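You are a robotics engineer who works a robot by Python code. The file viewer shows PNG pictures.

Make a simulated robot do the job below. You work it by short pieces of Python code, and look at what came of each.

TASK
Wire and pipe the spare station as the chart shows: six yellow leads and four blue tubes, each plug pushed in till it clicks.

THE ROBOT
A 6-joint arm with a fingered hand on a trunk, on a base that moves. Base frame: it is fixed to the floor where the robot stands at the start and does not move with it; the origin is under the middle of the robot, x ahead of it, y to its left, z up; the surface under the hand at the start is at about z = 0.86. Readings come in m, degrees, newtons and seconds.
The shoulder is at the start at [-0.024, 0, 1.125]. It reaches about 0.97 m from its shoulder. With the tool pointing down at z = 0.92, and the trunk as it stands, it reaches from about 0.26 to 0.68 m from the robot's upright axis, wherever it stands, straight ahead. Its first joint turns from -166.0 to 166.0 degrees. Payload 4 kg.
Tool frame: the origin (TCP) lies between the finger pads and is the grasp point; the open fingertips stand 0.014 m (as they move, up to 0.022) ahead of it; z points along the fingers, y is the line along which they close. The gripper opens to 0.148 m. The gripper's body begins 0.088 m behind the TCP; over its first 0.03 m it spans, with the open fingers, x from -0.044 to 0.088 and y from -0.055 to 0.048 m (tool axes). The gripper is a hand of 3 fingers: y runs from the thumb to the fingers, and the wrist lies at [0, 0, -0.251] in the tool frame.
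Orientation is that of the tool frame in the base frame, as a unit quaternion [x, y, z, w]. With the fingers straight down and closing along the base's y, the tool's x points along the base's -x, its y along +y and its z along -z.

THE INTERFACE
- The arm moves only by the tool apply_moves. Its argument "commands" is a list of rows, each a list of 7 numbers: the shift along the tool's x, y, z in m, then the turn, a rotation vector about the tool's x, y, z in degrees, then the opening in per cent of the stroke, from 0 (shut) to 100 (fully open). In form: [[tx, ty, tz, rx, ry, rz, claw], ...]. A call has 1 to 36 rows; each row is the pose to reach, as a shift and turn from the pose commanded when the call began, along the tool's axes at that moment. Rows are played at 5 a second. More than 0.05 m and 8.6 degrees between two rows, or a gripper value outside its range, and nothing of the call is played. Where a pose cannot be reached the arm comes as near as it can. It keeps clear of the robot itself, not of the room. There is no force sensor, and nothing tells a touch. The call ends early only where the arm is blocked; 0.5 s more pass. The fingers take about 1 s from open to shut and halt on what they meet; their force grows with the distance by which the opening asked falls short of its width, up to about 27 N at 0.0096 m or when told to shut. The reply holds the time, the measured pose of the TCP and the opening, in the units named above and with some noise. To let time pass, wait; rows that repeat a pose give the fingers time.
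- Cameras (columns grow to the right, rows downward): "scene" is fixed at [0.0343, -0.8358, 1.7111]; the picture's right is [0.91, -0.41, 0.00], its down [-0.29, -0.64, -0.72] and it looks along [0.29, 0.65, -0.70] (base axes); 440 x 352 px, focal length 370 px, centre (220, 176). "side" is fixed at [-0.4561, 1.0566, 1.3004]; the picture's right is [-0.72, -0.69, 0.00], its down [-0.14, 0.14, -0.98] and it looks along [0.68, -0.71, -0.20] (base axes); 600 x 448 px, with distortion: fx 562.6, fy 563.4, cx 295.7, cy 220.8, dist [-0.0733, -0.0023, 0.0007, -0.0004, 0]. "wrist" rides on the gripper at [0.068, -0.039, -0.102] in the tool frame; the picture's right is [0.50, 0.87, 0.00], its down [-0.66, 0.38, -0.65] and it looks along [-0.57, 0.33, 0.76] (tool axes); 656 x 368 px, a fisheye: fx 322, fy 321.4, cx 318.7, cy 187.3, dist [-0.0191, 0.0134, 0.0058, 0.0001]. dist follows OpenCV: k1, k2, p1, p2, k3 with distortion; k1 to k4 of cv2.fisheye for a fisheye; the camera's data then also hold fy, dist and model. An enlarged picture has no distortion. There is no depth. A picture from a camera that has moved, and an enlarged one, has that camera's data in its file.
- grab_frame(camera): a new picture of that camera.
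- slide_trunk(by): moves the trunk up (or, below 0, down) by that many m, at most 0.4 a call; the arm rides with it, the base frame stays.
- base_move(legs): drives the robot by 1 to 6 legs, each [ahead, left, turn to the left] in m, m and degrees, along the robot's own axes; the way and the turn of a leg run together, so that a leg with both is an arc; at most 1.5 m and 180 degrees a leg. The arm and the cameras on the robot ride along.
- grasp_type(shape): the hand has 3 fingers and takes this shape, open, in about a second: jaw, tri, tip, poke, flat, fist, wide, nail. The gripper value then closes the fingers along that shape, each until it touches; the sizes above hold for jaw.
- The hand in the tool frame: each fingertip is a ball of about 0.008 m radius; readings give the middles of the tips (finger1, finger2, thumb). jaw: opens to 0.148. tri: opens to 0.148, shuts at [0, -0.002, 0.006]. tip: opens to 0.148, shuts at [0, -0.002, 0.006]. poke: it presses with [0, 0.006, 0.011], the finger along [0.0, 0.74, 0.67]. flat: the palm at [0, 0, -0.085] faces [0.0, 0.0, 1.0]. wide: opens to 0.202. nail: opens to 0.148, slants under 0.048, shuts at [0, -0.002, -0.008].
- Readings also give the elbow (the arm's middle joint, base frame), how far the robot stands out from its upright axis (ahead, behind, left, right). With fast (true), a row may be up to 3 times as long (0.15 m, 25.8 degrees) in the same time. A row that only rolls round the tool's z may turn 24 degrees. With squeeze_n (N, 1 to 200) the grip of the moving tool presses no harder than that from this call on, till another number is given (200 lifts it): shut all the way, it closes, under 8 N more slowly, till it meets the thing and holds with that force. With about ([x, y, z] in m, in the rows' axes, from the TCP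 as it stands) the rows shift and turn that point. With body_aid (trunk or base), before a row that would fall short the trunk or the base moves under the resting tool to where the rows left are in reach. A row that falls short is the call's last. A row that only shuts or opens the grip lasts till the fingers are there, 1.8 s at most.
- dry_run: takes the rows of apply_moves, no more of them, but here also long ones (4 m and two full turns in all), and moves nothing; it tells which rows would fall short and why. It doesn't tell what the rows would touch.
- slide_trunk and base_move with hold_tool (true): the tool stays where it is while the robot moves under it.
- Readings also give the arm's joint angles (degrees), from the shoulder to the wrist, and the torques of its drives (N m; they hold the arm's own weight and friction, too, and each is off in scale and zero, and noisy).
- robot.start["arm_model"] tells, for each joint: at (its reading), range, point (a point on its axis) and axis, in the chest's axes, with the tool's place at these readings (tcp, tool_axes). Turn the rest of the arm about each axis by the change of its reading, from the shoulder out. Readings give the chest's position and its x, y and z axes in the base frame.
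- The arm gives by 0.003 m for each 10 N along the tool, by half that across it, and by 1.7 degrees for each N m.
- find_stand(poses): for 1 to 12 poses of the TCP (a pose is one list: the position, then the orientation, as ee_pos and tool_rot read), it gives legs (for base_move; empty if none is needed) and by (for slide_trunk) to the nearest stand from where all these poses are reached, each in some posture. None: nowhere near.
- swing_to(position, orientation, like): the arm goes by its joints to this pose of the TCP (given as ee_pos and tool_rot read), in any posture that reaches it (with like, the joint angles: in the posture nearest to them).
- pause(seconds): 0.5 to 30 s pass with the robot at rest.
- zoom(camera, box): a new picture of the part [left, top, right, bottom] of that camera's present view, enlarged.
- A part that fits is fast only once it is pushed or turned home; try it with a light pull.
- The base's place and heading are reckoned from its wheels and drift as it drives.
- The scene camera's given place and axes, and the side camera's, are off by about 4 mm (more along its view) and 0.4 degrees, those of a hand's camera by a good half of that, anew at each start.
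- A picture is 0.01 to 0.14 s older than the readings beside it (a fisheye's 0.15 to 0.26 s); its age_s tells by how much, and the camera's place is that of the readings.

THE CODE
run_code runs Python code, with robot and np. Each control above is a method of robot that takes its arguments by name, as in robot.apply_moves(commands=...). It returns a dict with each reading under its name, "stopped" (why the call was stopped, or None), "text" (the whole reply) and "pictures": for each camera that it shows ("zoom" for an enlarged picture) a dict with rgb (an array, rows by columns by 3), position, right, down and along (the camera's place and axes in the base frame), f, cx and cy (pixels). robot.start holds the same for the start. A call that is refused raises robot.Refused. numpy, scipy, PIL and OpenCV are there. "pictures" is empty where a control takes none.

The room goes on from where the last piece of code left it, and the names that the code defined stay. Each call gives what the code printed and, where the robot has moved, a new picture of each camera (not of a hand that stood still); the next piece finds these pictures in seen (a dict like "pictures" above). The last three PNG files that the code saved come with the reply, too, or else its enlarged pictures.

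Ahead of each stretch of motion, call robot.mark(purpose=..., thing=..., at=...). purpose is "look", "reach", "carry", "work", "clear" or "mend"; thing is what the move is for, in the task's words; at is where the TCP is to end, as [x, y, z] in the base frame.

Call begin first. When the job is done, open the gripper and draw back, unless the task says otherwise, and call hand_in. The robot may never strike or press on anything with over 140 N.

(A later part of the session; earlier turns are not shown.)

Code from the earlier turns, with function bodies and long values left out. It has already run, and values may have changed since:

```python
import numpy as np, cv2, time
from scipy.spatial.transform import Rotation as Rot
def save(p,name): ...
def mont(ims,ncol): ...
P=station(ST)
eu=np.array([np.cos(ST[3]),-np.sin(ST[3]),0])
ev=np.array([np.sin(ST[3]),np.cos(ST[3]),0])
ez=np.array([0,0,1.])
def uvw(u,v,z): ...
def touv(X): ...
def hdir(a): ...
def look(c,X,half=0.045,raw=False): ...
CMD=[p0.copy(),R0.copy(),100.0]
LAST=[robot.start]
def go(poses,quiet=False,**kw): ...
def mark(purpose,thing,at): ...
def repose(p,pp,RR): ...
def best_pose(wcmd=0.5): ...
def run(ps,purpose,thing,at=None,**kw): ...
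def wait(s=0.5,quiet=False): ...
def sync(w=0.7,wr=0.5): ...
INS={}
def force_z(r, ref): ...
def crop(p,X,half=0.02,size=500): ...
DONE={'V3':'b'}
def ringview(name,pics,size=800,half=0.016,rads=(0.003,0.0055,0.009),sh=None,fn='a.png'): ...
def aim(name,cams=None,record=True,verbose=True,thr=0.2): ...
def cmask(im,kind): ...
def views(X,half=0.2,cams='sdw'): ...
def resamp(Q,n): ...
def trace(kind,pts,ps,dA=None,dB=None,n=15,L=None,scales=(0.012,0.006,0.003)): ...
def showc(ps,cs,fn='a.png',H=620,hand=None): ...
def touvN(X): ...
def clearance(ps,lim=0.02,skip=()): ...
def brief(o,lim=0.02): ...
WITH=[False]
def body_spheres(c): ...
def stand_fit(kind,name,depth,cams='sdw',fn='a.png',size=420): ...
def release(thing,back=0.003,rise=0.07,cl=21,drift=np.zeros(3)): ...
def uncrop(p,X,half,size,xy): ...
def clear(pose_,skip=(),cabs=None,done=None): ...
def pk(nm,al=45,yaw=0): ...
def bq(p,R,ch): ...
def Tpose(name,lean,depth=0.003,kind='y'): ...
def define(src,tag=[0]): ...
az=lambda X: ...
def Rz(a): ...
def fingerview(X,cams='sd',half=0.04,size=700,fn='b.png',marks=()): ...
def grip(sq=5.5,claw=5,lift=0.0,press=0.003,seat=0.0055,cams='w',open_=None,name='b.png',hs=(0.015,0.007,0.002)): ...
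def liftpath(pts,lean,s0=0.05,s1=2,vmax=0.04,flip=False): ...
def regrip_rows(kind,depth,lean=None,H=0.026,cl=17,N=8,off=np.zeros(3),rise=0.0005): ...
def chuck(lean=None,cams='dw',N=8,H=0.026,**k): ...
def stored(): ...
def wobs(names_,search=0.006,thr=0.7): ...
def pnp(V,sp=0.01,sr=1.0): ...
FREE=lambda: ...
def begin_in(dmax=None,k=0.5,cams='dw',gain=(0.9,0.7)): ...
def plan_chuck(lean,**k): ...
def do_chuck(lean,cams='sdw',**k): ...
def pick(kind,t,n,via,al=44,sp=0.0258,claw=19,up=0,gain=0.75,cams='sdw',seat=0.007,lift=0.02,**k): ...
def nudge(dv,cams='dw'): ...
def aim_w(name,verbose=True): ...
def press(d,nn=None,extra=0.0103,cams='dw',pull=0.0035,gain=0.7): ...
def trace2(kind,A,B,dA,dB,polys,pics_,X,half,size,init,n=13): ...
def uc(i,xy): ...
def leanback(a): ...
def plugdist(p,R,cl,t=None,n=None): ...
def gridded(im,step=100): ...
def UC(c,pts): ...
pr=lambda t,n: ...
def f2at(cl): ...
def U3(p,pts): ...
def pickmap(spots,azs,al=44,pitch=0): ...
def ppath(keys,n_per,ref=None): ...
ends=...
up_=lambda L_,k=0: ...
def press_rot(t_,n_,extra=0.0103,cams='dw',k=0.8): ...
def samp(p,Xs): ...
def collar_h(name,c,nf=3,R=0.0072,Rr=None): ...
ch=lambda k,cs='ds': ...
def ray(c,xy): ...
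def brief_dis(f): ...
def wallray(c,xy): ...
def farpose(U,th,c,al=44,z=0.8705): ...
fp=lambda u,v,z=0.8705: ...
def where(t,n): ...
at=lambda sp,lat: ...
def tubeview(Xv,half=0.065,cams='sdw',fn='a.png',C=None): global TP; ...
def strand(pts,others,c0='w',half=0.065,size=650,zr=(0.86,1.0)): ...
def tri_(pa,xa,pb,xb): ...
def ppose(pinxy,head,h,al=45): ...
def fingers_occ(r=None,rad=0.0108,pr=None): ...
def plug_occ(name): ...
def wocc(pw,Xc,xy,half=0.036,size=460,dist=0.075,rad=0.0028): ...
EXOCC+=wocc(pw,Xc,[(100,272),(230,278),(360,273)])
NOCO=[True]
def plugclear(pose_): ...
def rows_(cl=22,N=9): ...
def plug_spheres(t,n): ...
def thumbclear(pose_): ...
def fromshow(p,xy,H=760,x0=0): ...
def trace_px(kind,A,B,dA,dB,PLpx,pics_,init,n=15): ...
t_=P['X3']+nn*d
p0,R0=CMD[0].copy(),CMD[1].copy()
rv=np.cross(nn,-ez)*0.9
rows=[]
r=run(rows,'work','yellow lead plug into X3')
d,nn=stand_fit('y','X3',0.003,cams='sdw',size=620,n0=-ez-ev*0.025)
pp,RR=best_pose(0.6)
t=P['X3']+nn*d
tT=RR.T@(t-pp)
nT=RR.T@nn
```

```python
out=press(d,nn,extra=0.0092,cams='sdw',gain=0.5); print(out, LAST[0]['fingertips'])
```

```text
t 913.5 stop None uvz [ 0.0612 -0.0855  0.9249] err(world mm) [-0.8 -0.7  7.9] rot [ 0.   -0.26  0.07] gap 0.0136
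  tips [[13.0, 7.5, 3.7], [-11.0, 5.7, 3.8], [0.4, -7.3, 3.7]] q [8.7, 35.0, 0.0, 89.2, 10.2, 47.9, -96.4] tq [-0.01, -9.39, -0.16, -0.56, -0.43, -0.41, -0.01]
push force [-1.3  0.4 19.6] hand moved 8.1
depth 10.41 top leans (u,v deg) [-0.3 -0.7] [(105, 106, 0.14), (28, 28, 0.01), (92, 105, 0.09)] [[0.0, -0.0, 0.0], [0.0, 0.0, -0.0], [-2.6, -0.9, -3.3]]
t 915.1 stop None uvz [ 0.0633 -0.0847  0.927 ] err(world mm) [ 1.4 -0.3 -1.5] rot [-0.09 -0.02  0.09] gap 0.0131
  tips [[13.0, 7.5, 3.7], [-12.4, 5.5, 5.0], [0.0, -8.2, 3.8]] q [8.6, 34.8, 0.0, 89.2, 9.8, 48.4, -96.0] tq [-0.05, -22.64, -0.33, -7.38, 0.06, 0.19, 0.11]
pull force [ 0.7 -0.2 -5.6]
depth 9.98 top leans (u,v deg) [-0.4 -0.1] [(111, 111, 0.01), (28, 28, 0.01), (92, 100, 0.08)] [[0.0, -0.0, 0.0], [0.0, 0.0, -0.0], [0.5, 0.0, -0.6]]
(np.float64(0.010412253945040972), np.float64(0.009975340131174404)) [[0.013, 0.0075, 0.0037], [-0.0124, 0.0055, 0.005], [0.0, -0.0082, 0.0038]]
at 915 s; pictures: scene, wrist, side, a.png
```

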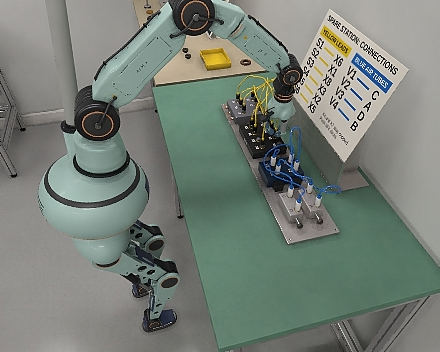

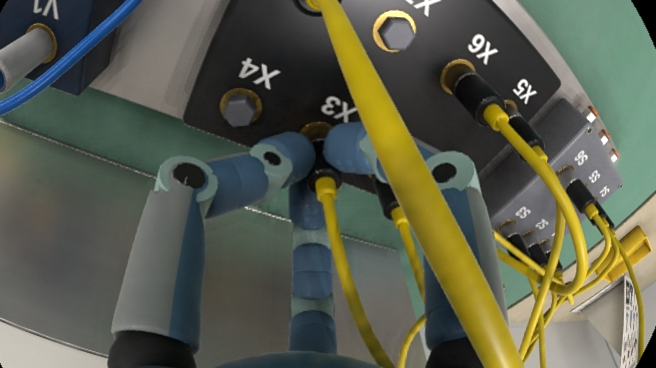

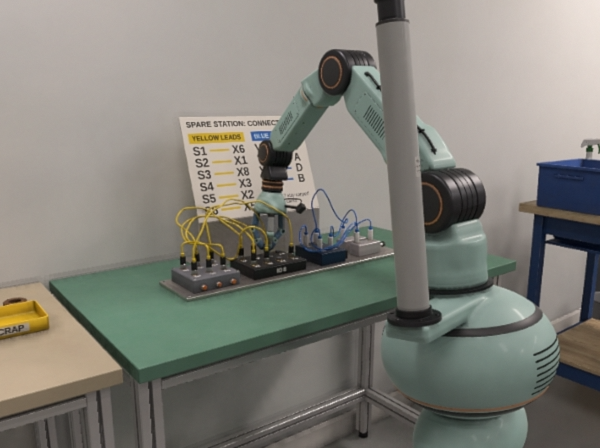

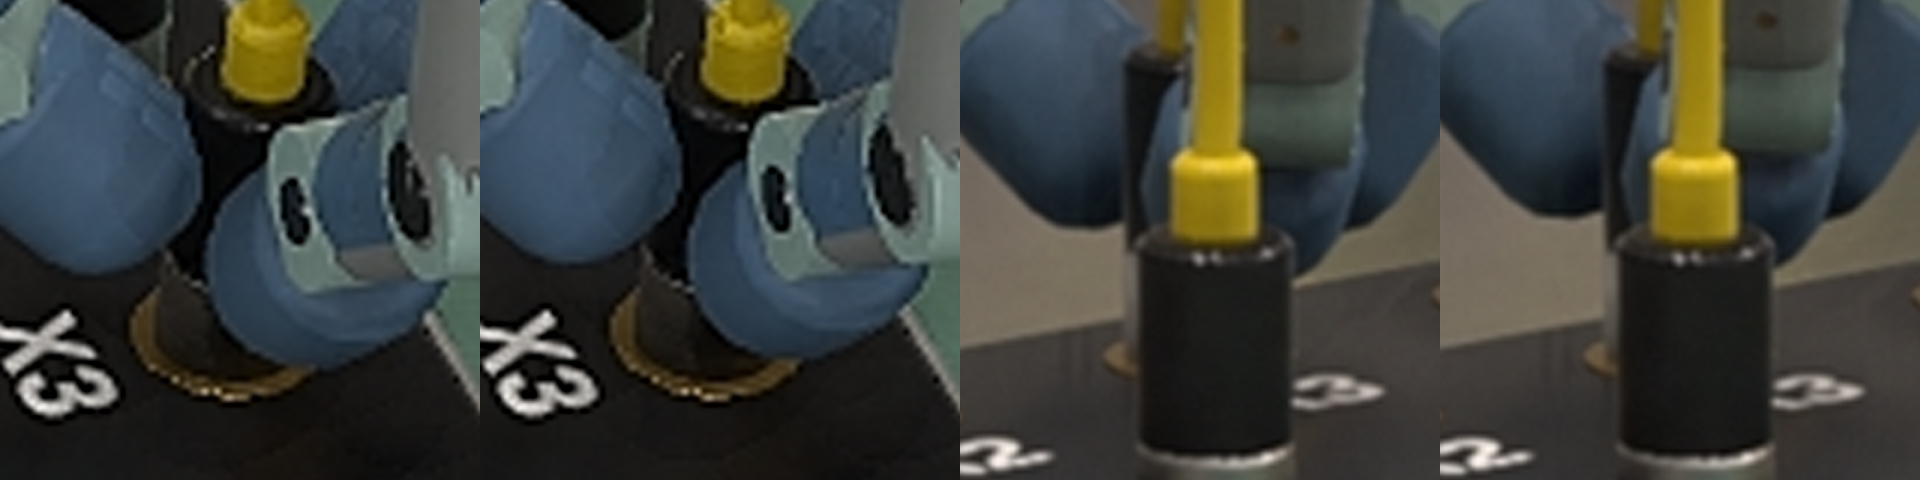

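```python
DONE['X3']='y'; WITH[0]=False
p0,R0=CMD[0].copy(),CMD[1].copy(); mark('work','yellow lead plug into X3',p0-ez*0.003)
r=go([(p0-ez*x,R0,2) for x in (0.003,0.007,0.0105,0.0113)]); print('push',force_z(r,INS['ref']))
d1,_=stand_fit('y','X3',0.01,cams='sdw',fn=None)
r=go([(p0-ez*x,R0,2) for x in (0.007,0.003)]); print('rest',force_z(r,INS['ref']))
d2,_=stand_fit('y','X3',0.01,cams='sdw',fn=None)
ps=views(uvw(0.05,-0.04,0.99),0.14,cams='sdw'); showc(ps,[],fn='b.png')
```

```text
t 916.1 stop None uvz [ 0.0619 -0.0848  0.9249] err(world mm) [-0.  -0.2  7.7] rot [-0.11 -0.25  0.07] gap 0.0139
  tips [[13.0, 7.5, 3.7], [-10.9, 5.0, 3.7], [-0.5, -8.0, 3.1]] q [8.6, 35.1, 0.0, 89.1, 10.0, 48.0, -96.2] tq [-1.68, -11.42, 0.08, -2.62, 0.0, -0.46, 0.06]
push [-2.4 -1.9 15.3]
depth 10.29 top leans (u,v deg) [-0.5 -0.6] [(106, 108, 0.13), (32, 32, 0.03), (93, 107, 0.1)] [[0.0, -0.0, 0.0], [0.0, 0.0, -0.0], [-2.3, -0.6, -3.4]]
t 916.9 stop None uvz [ 0.0626 -0.085   0.9274] err(world mm) [ 0.7 -0.5  1.9] rot [-0.2   0.1   0.09] gap 0.0137
  tips [[13.3, 6.2, 4.4], [-10.9, 5.0, 3.7], [-0.6, -8.7, 4.5]] q [8.5, 34.9, 0.0, 89.1, 9.8, 48.3, -95.9] tq [-2.24, -19.65, 0.05, -6.1, 0.5, -0.03, 0.07]
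rest [-0.9 -3.2  0.4]
depth 9.96 top leans (u,v deg) [-0.4 -0.1] [(100, 101, 0.01), (30, 30, 0.02), (96, 102, 0.1)] [[0.0, -0.0, -0.0], [0.0, 0.0, 0.0], [-0.2, -0.3, -1.3]]
at 917 s; pictures: scene, wrist, side, b.png
```

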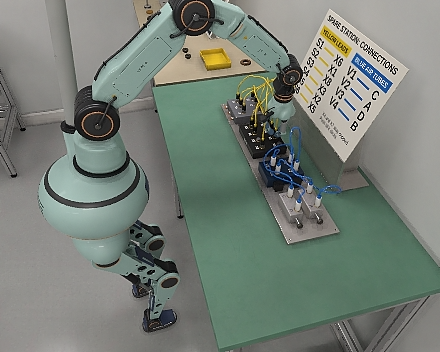

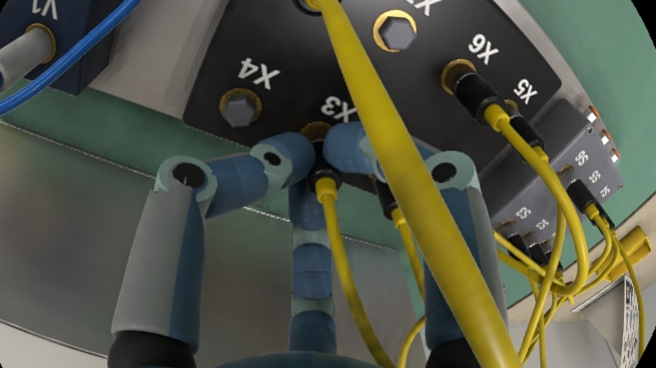

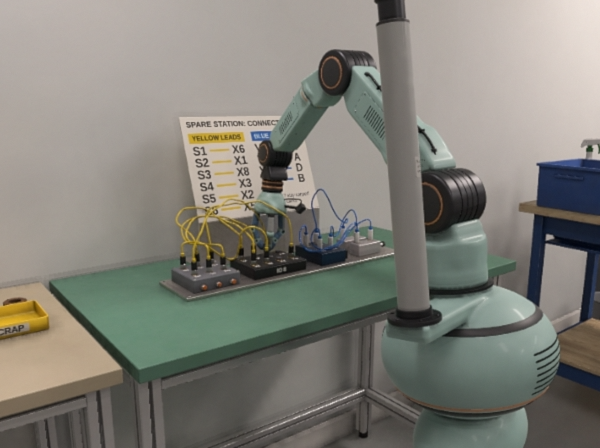

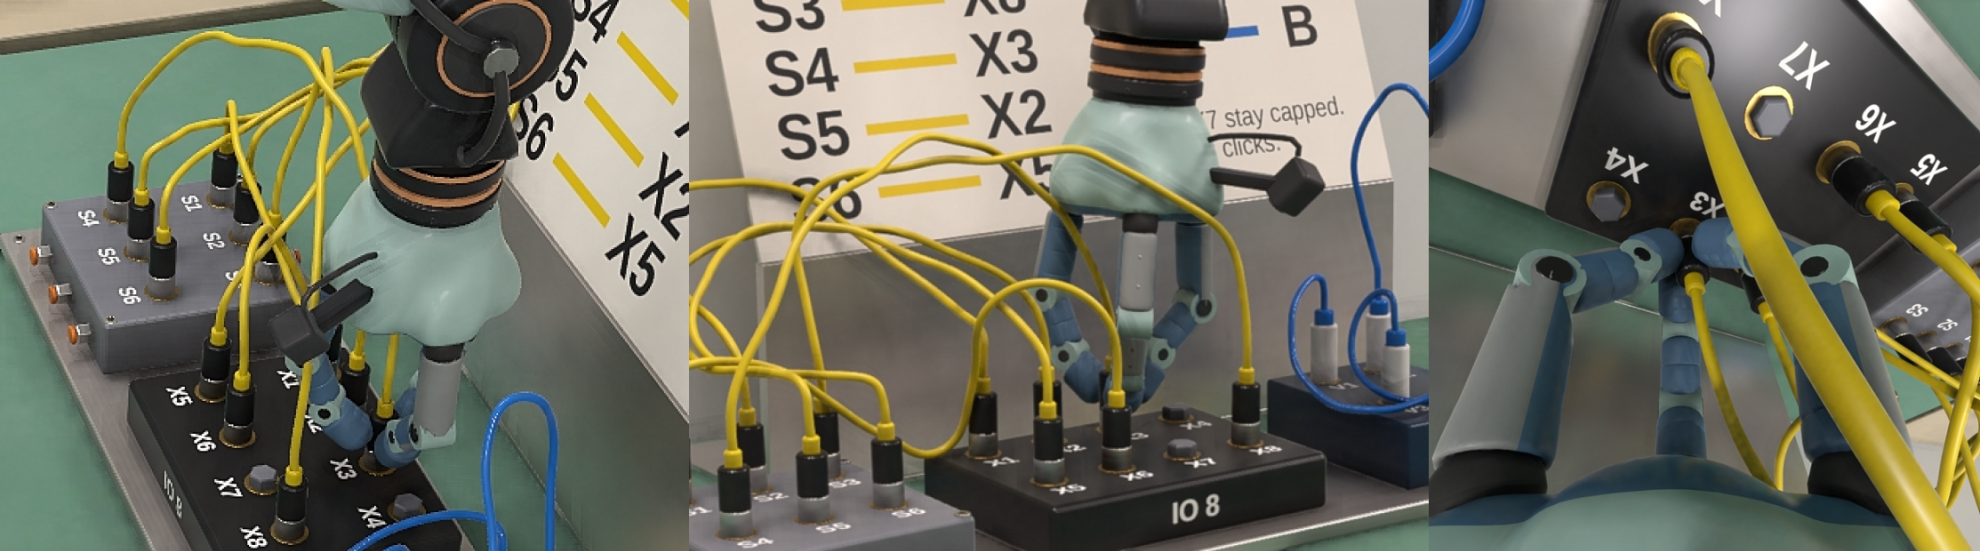

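```python
EXOCC[:]=[]; NOCO[0]=False
p0,R0=CMD[0].copy(),CMD[1].copy(); a=hdir(305); b_=hdir(90)
st=[(p0+b_*0.0015,R0,17),(p0+ez*0.002+b_*0.002,R0,17),(p0+ez*0.014+b_*0.001+eu*0.001,R0,17),(p0+ez*0.036+a*0.007,R0,17),(p0+ez*0.062+a*0.022,R0,17),(p0+ez*0.09+a*0.036,R0,17),(p0+ez*0.118+a*0.045,R0,17),(p0+ez*0.135+a*0.048,R0,17)]
clearance(st); armclear(st)
r=run(st,'clear','yellow lead plug in X3'); print(force_z(r,INS['ref'])); wait(0.5,True)
ps=views(uvw(0.05,-0.06,1.0),0.16,cams='sdw'); showc(ps,[],fn='b.png')
```

```text
clear mm(row): cS3 -3(2) pX3 4(2) X 7(0) cS1 15(1) pX2 19(1)
forearm mm(row):  | last elbow [-0.248 -0.127  1.4  ] wrist [ 0.087 -0.152  1.31 ]
rows 8 margin 46 maxstep 5 err 0.0000 q end [ 13.  30.  74.   9.  69. -97.] min|q6| 48
t 919.5 stop None uvz [ 0.0893 -0.1233  1.0586] err(world mm) [-0.   0.7 -1.9] rot [-0.2   0.1   0.09] gap 0.0252
  tips [[16.5, 9.8, 5.8], [-16.9, 9.2, 5.4], [-0.1, -19.9, 5.7]] q [12.8, 29.9, 0.0, 74.2, 8.5, 68.6, -96.8] tq [0.13, -20.24, 0.19, -7.1, 0.1, -0.02, 0.06]
[-0.3 -0.1 -1.9]
at 920 s; pictures: scene, wrist, side, b.png
```

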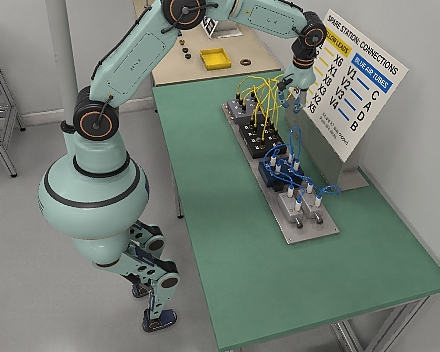

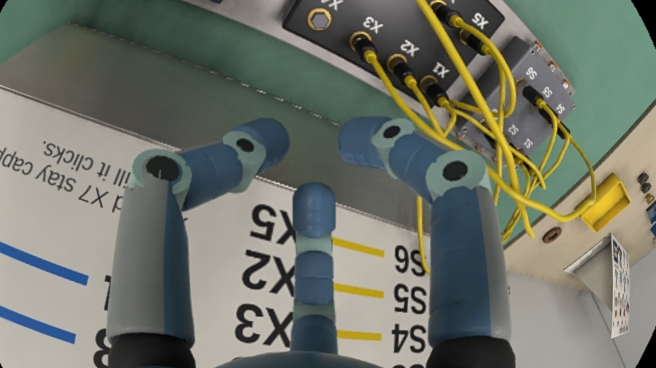

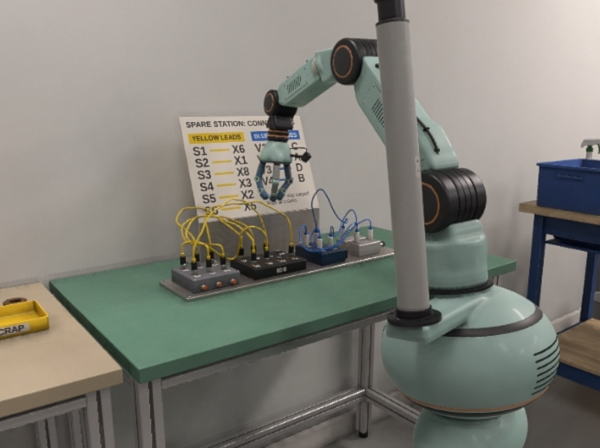

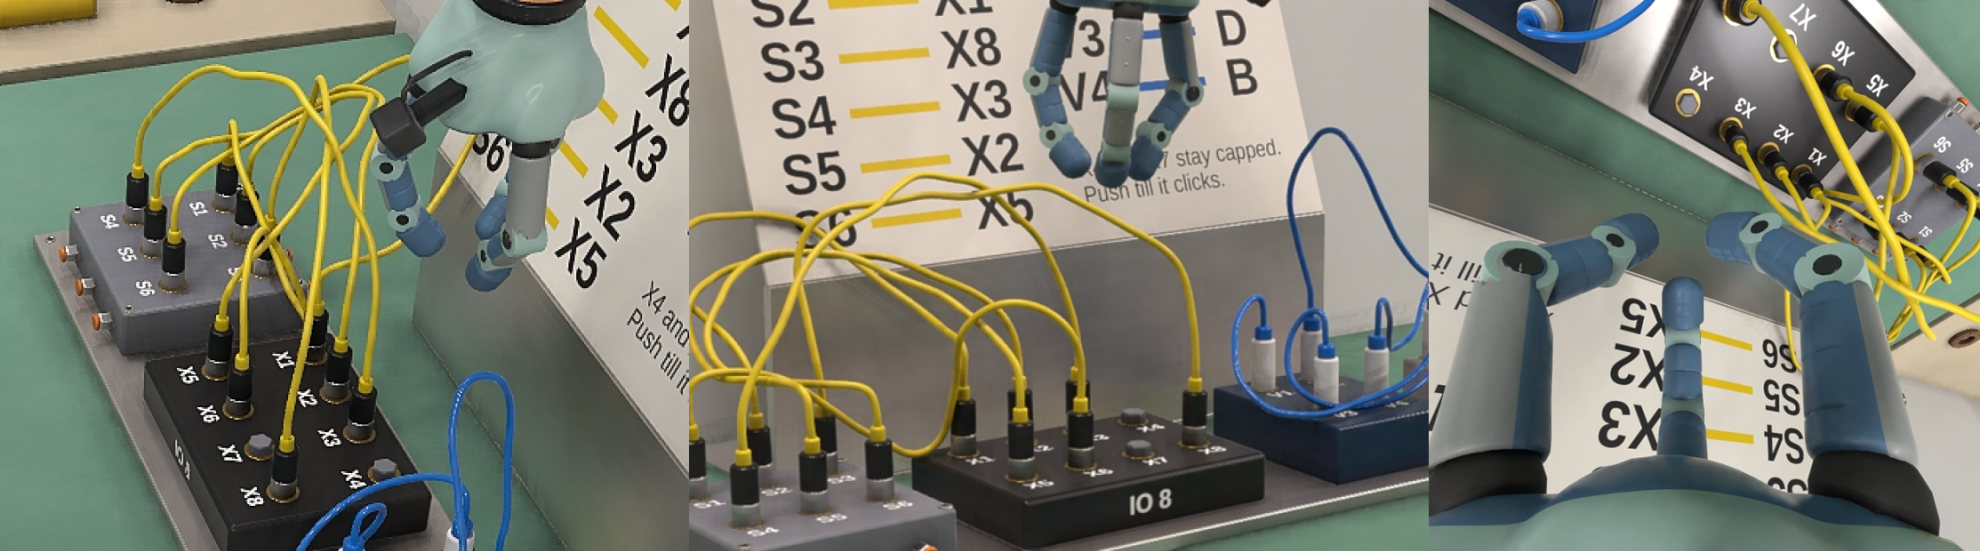

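```python
Y=['S1','S2','S3','S4','S5','S6','X1','X2','X3','X5','X6','X8']; B=['V1','V2','V3','V4','A','B','C','D']
for n_ in Y:
    s=collar_h(n_,'s'); d_=collar_h(n_,'d'); o,_=depth_of(n_)
    print(n_,'collar s %.2f (ring %.1f) d %.2f (ring %.1f)'%(s[0],s[1],d_[0],d_[1]),'depth-NOSE',o)
for n_ in B:
    o,_=depth_of(n_); print(n_,o)
feet(Y,'s','a.png'); feet(Y,'d','b.png')
```

```text
S1 collar s 12.10 (ring 10.2) d 11.85 (ring 11.2) depth-NOSE [np.float64(0.04), np.float64(0.16)]
S2 collar s 12.90 (ring 10.4) d 12.40 (ring 10.8) depth-NOSE [np.float64(-0.69), np.float64(-0.07)]
S3 collar s 12.55 (ring 10.1) d 12.47 (ring 11.5) depth-NOSE [np.float64(-0.41), np.float64(-0.23)]
S4 collar s 12.35 (ring 10.1) d 11.85 (ring 10.7) depth-NOSE [np.float64(0.1), np.float64(0.17)]
S5 collar s 12.40 (ring 10.1) d 11.90 (ring 10.4) depth-NOSE [np.float64(-0.2), np.float64(0.21)]
S6 collar s 12.65 (ring 10.1) d 12.00 (ring 10.8) depth-NOSE [np.float64(-0.46), np.float64(0.07)]
X1 collar s 12.20 (ring 10.2) d 12.40 (ring 10.9) depth-NOSE [np.float64(-0.31), np.float64(-0.29)]
X2 collar s 12.65 (ring 9.9) d 12.47 (ring 13.2) depth-NOSE [np.float64(-0.51), np.float64(0.45)]
X3 collar s 11.95 (ring 9.8) d 12.67 (ring 12.7) depth-NOSE [np.float64(0.03), np.float64(0.76)]
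X5 collar s 12.30 (ring 9.9) d 12.32 (ring 10.8) depth-NOSE [np.float64(-0.14), np.float64(-0.35)]
X6 collar s 11.90 (ring 9.8) d 12.00 (ring 10.8) depth-NOSE [np.float64(-0.06), np.float64(0.01)]
X8 collar s 11.85 (ring 9.8) d 11.95 (ring 11.1) depth-NOSE [np.float64(-0.03), np.float64(-0.17)]
V1 [np.float64(-0.26), np.float64(-0.28)]
V2 [np.float64(-0.78), np.float64(-0.69)]
V3 [np.float64(-0.35), np.float64(-0.37)]
V4 [np.float64(-0.2), np.float64(-0.55)]
A [np.float64(-0.36), np.float64(-1.03)]
B [np.float64(-0.51), np.float64(-0.68)]
C [np.float64(-0.32), np.float64(-0.34)]
D [np.float64(-0.1), np.float64(-0.17)]
at 920 s; pictures: a.png, b.png
```

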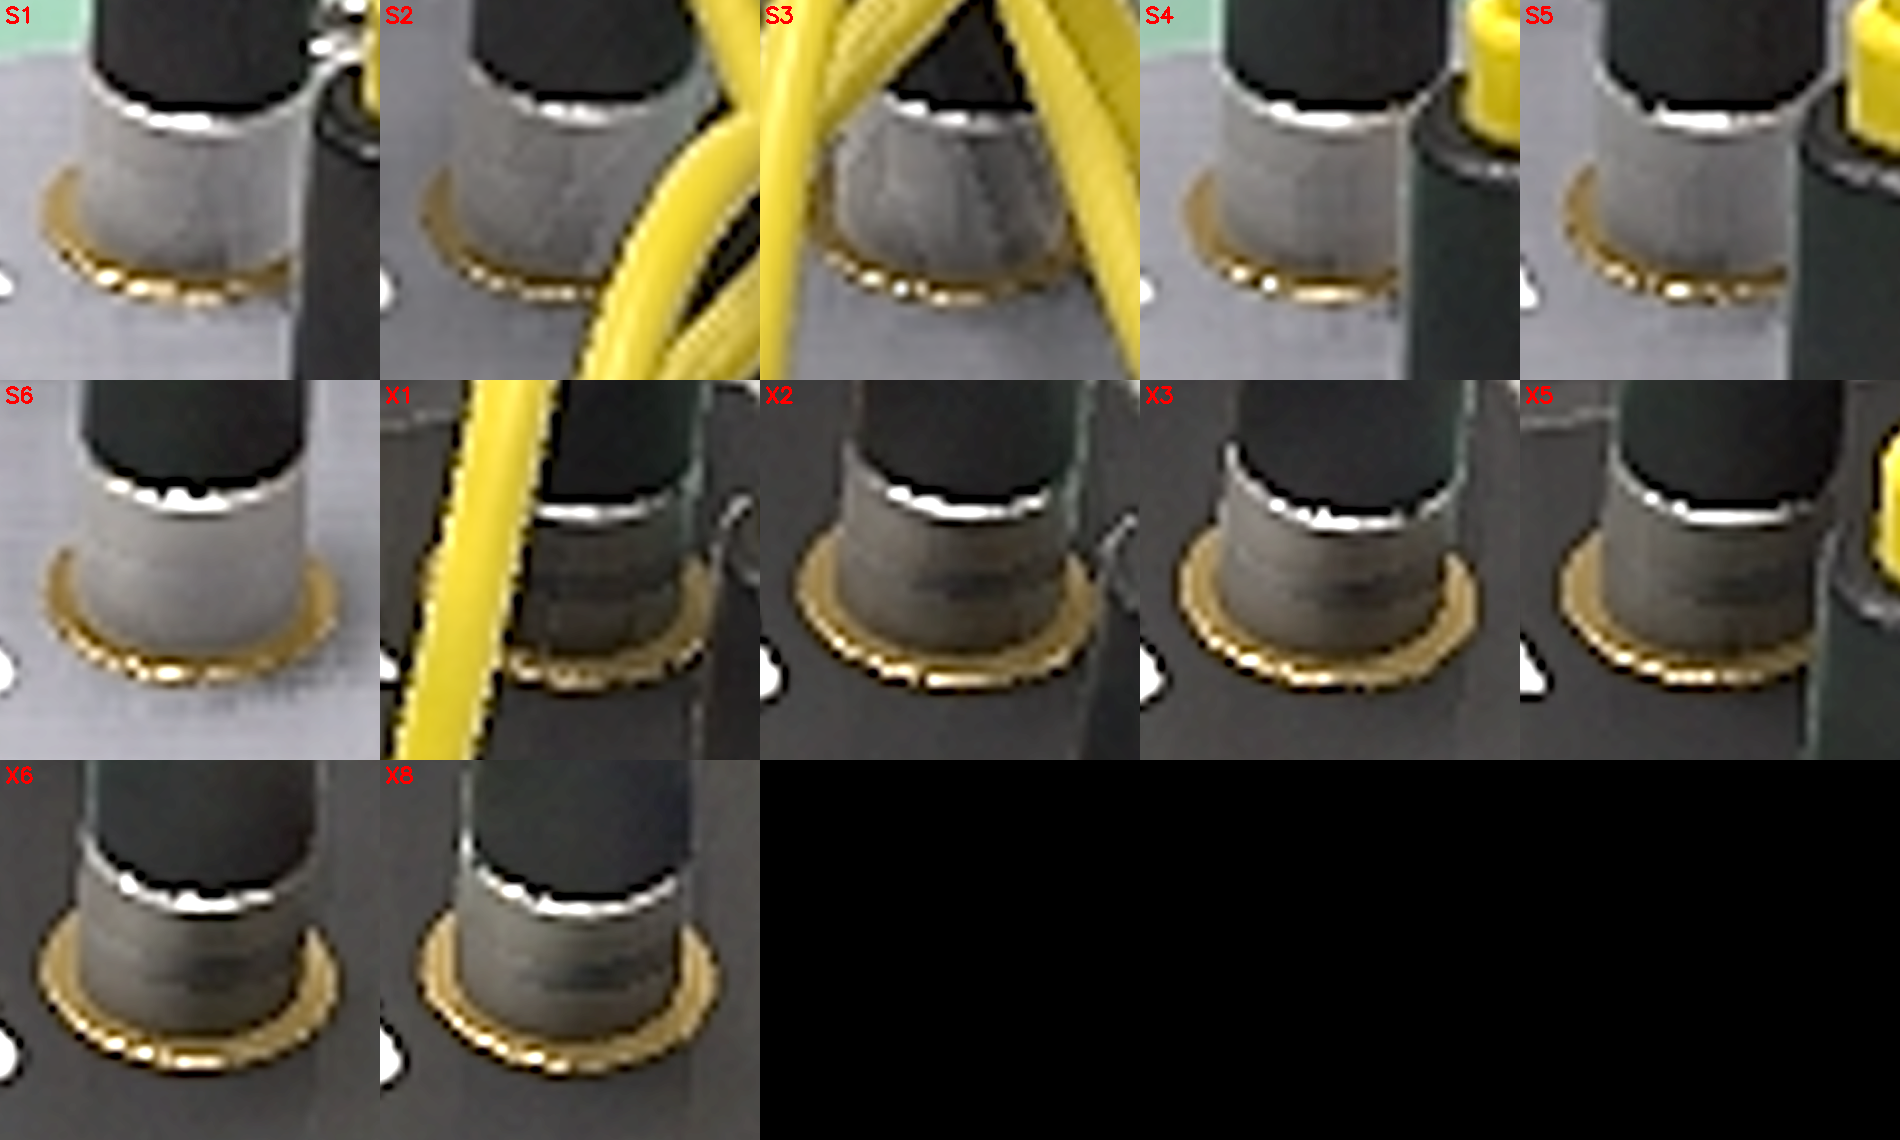

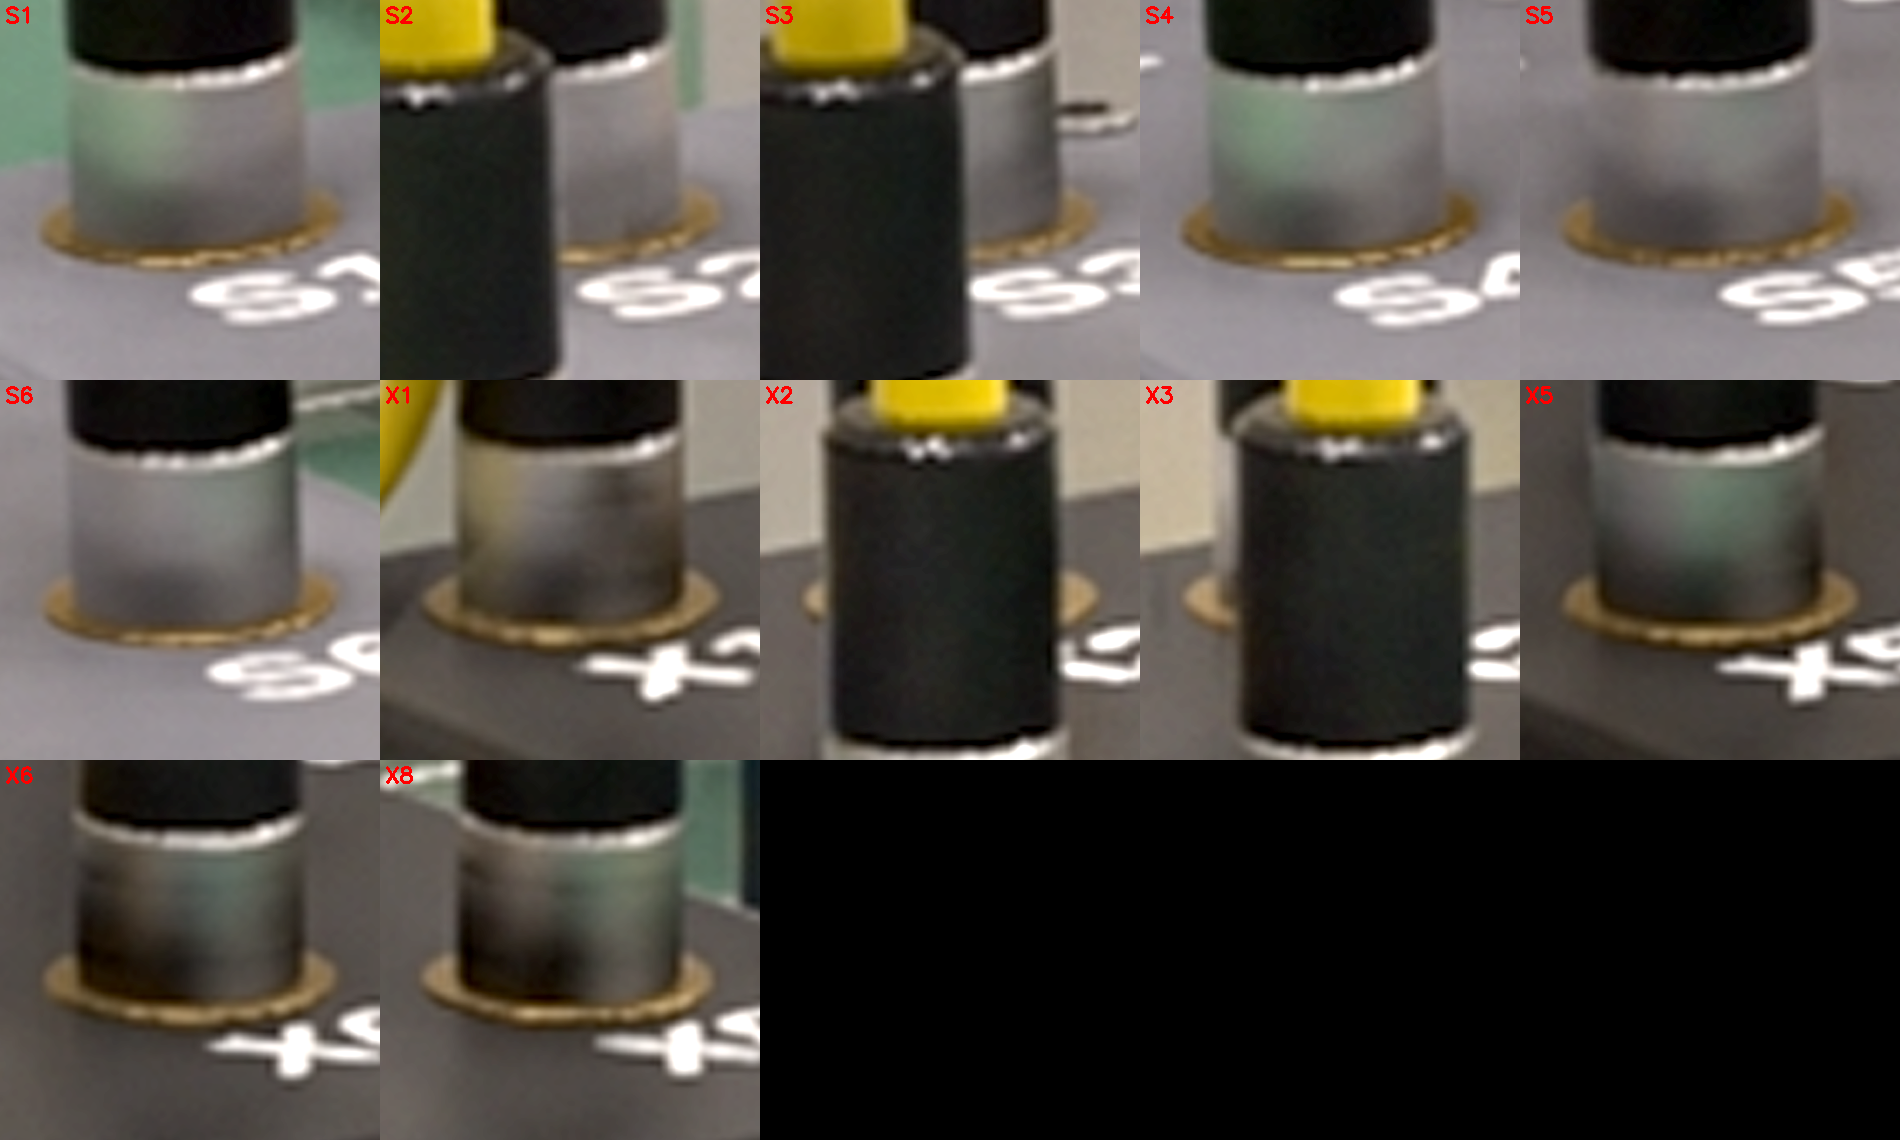

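```python
print(touv(CMD[0]).round(3), CMD[2])
feet(B,'s','a.png',ncol=4,size=450); feet(B,'d','b.png',ncol=4,size=450)
```

```text
[ 0.089 -0.124  1.06 ] 17.0
at 920 s; pictures: a.png, b.png
```

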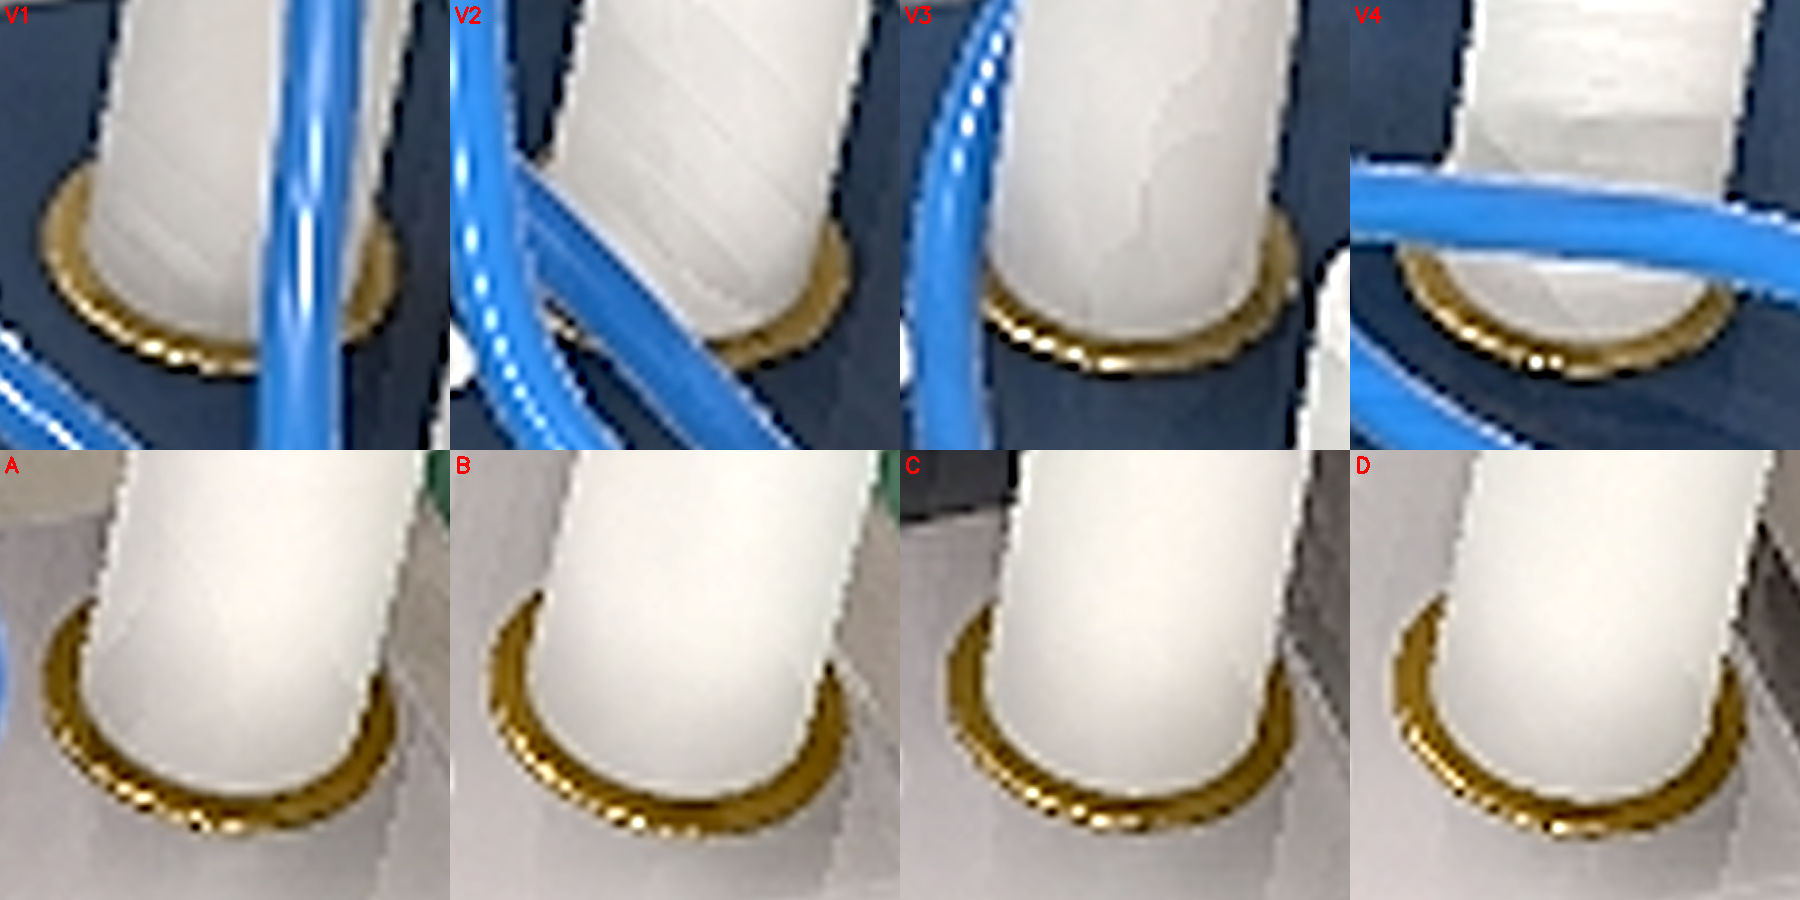

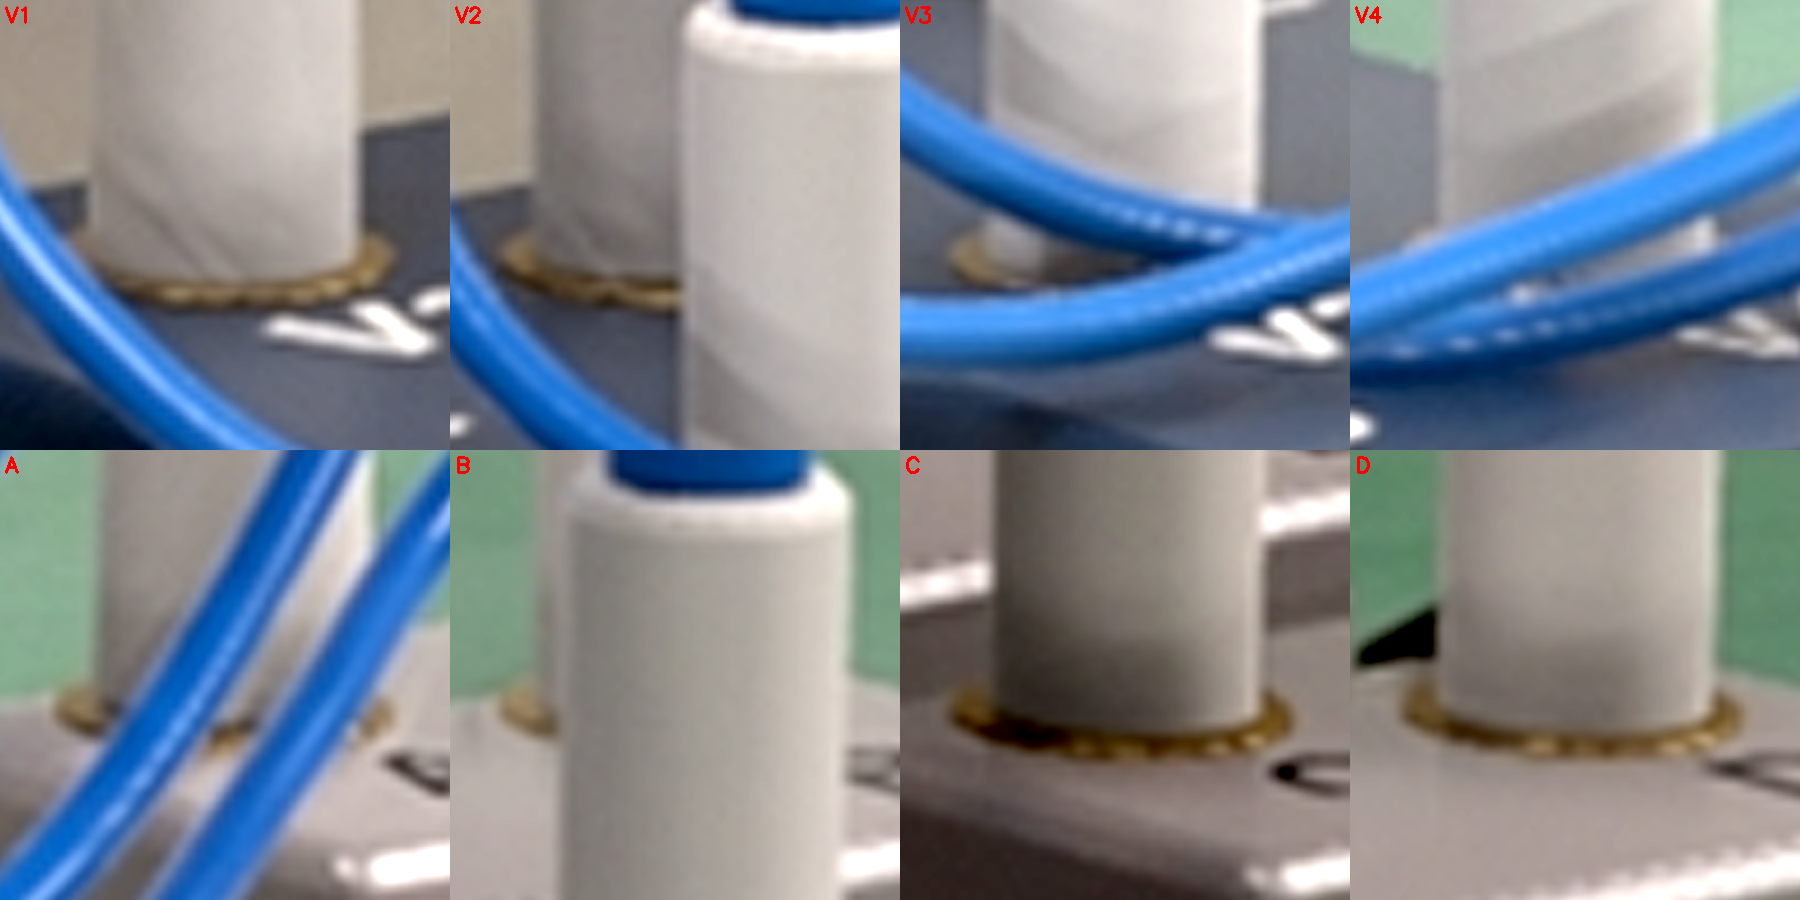

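```python
Xv=uvw(0.04,0.02,0.985); TP={c:look(c,Xv,0.2) for c in 'sd'}
save(mont([gridded(crop(TP[c],Xv,0.16,950)) for c in 'sd'],2),'a.png')
pw=repose(look('w',P['X2']+ez*0.06,0.13),*best_pose(0.6)); TP['w']=pw
save(gridded(crop(pw,P['X2']+ez*0.06,0.11,950)),'b.png')
print(list(ends.keys()))
```

```text
['X5', 'S3', 'X1', 'S5', 'V1', 'V3', 'V4']
at 920 s; pictures: a.png, b.png
```

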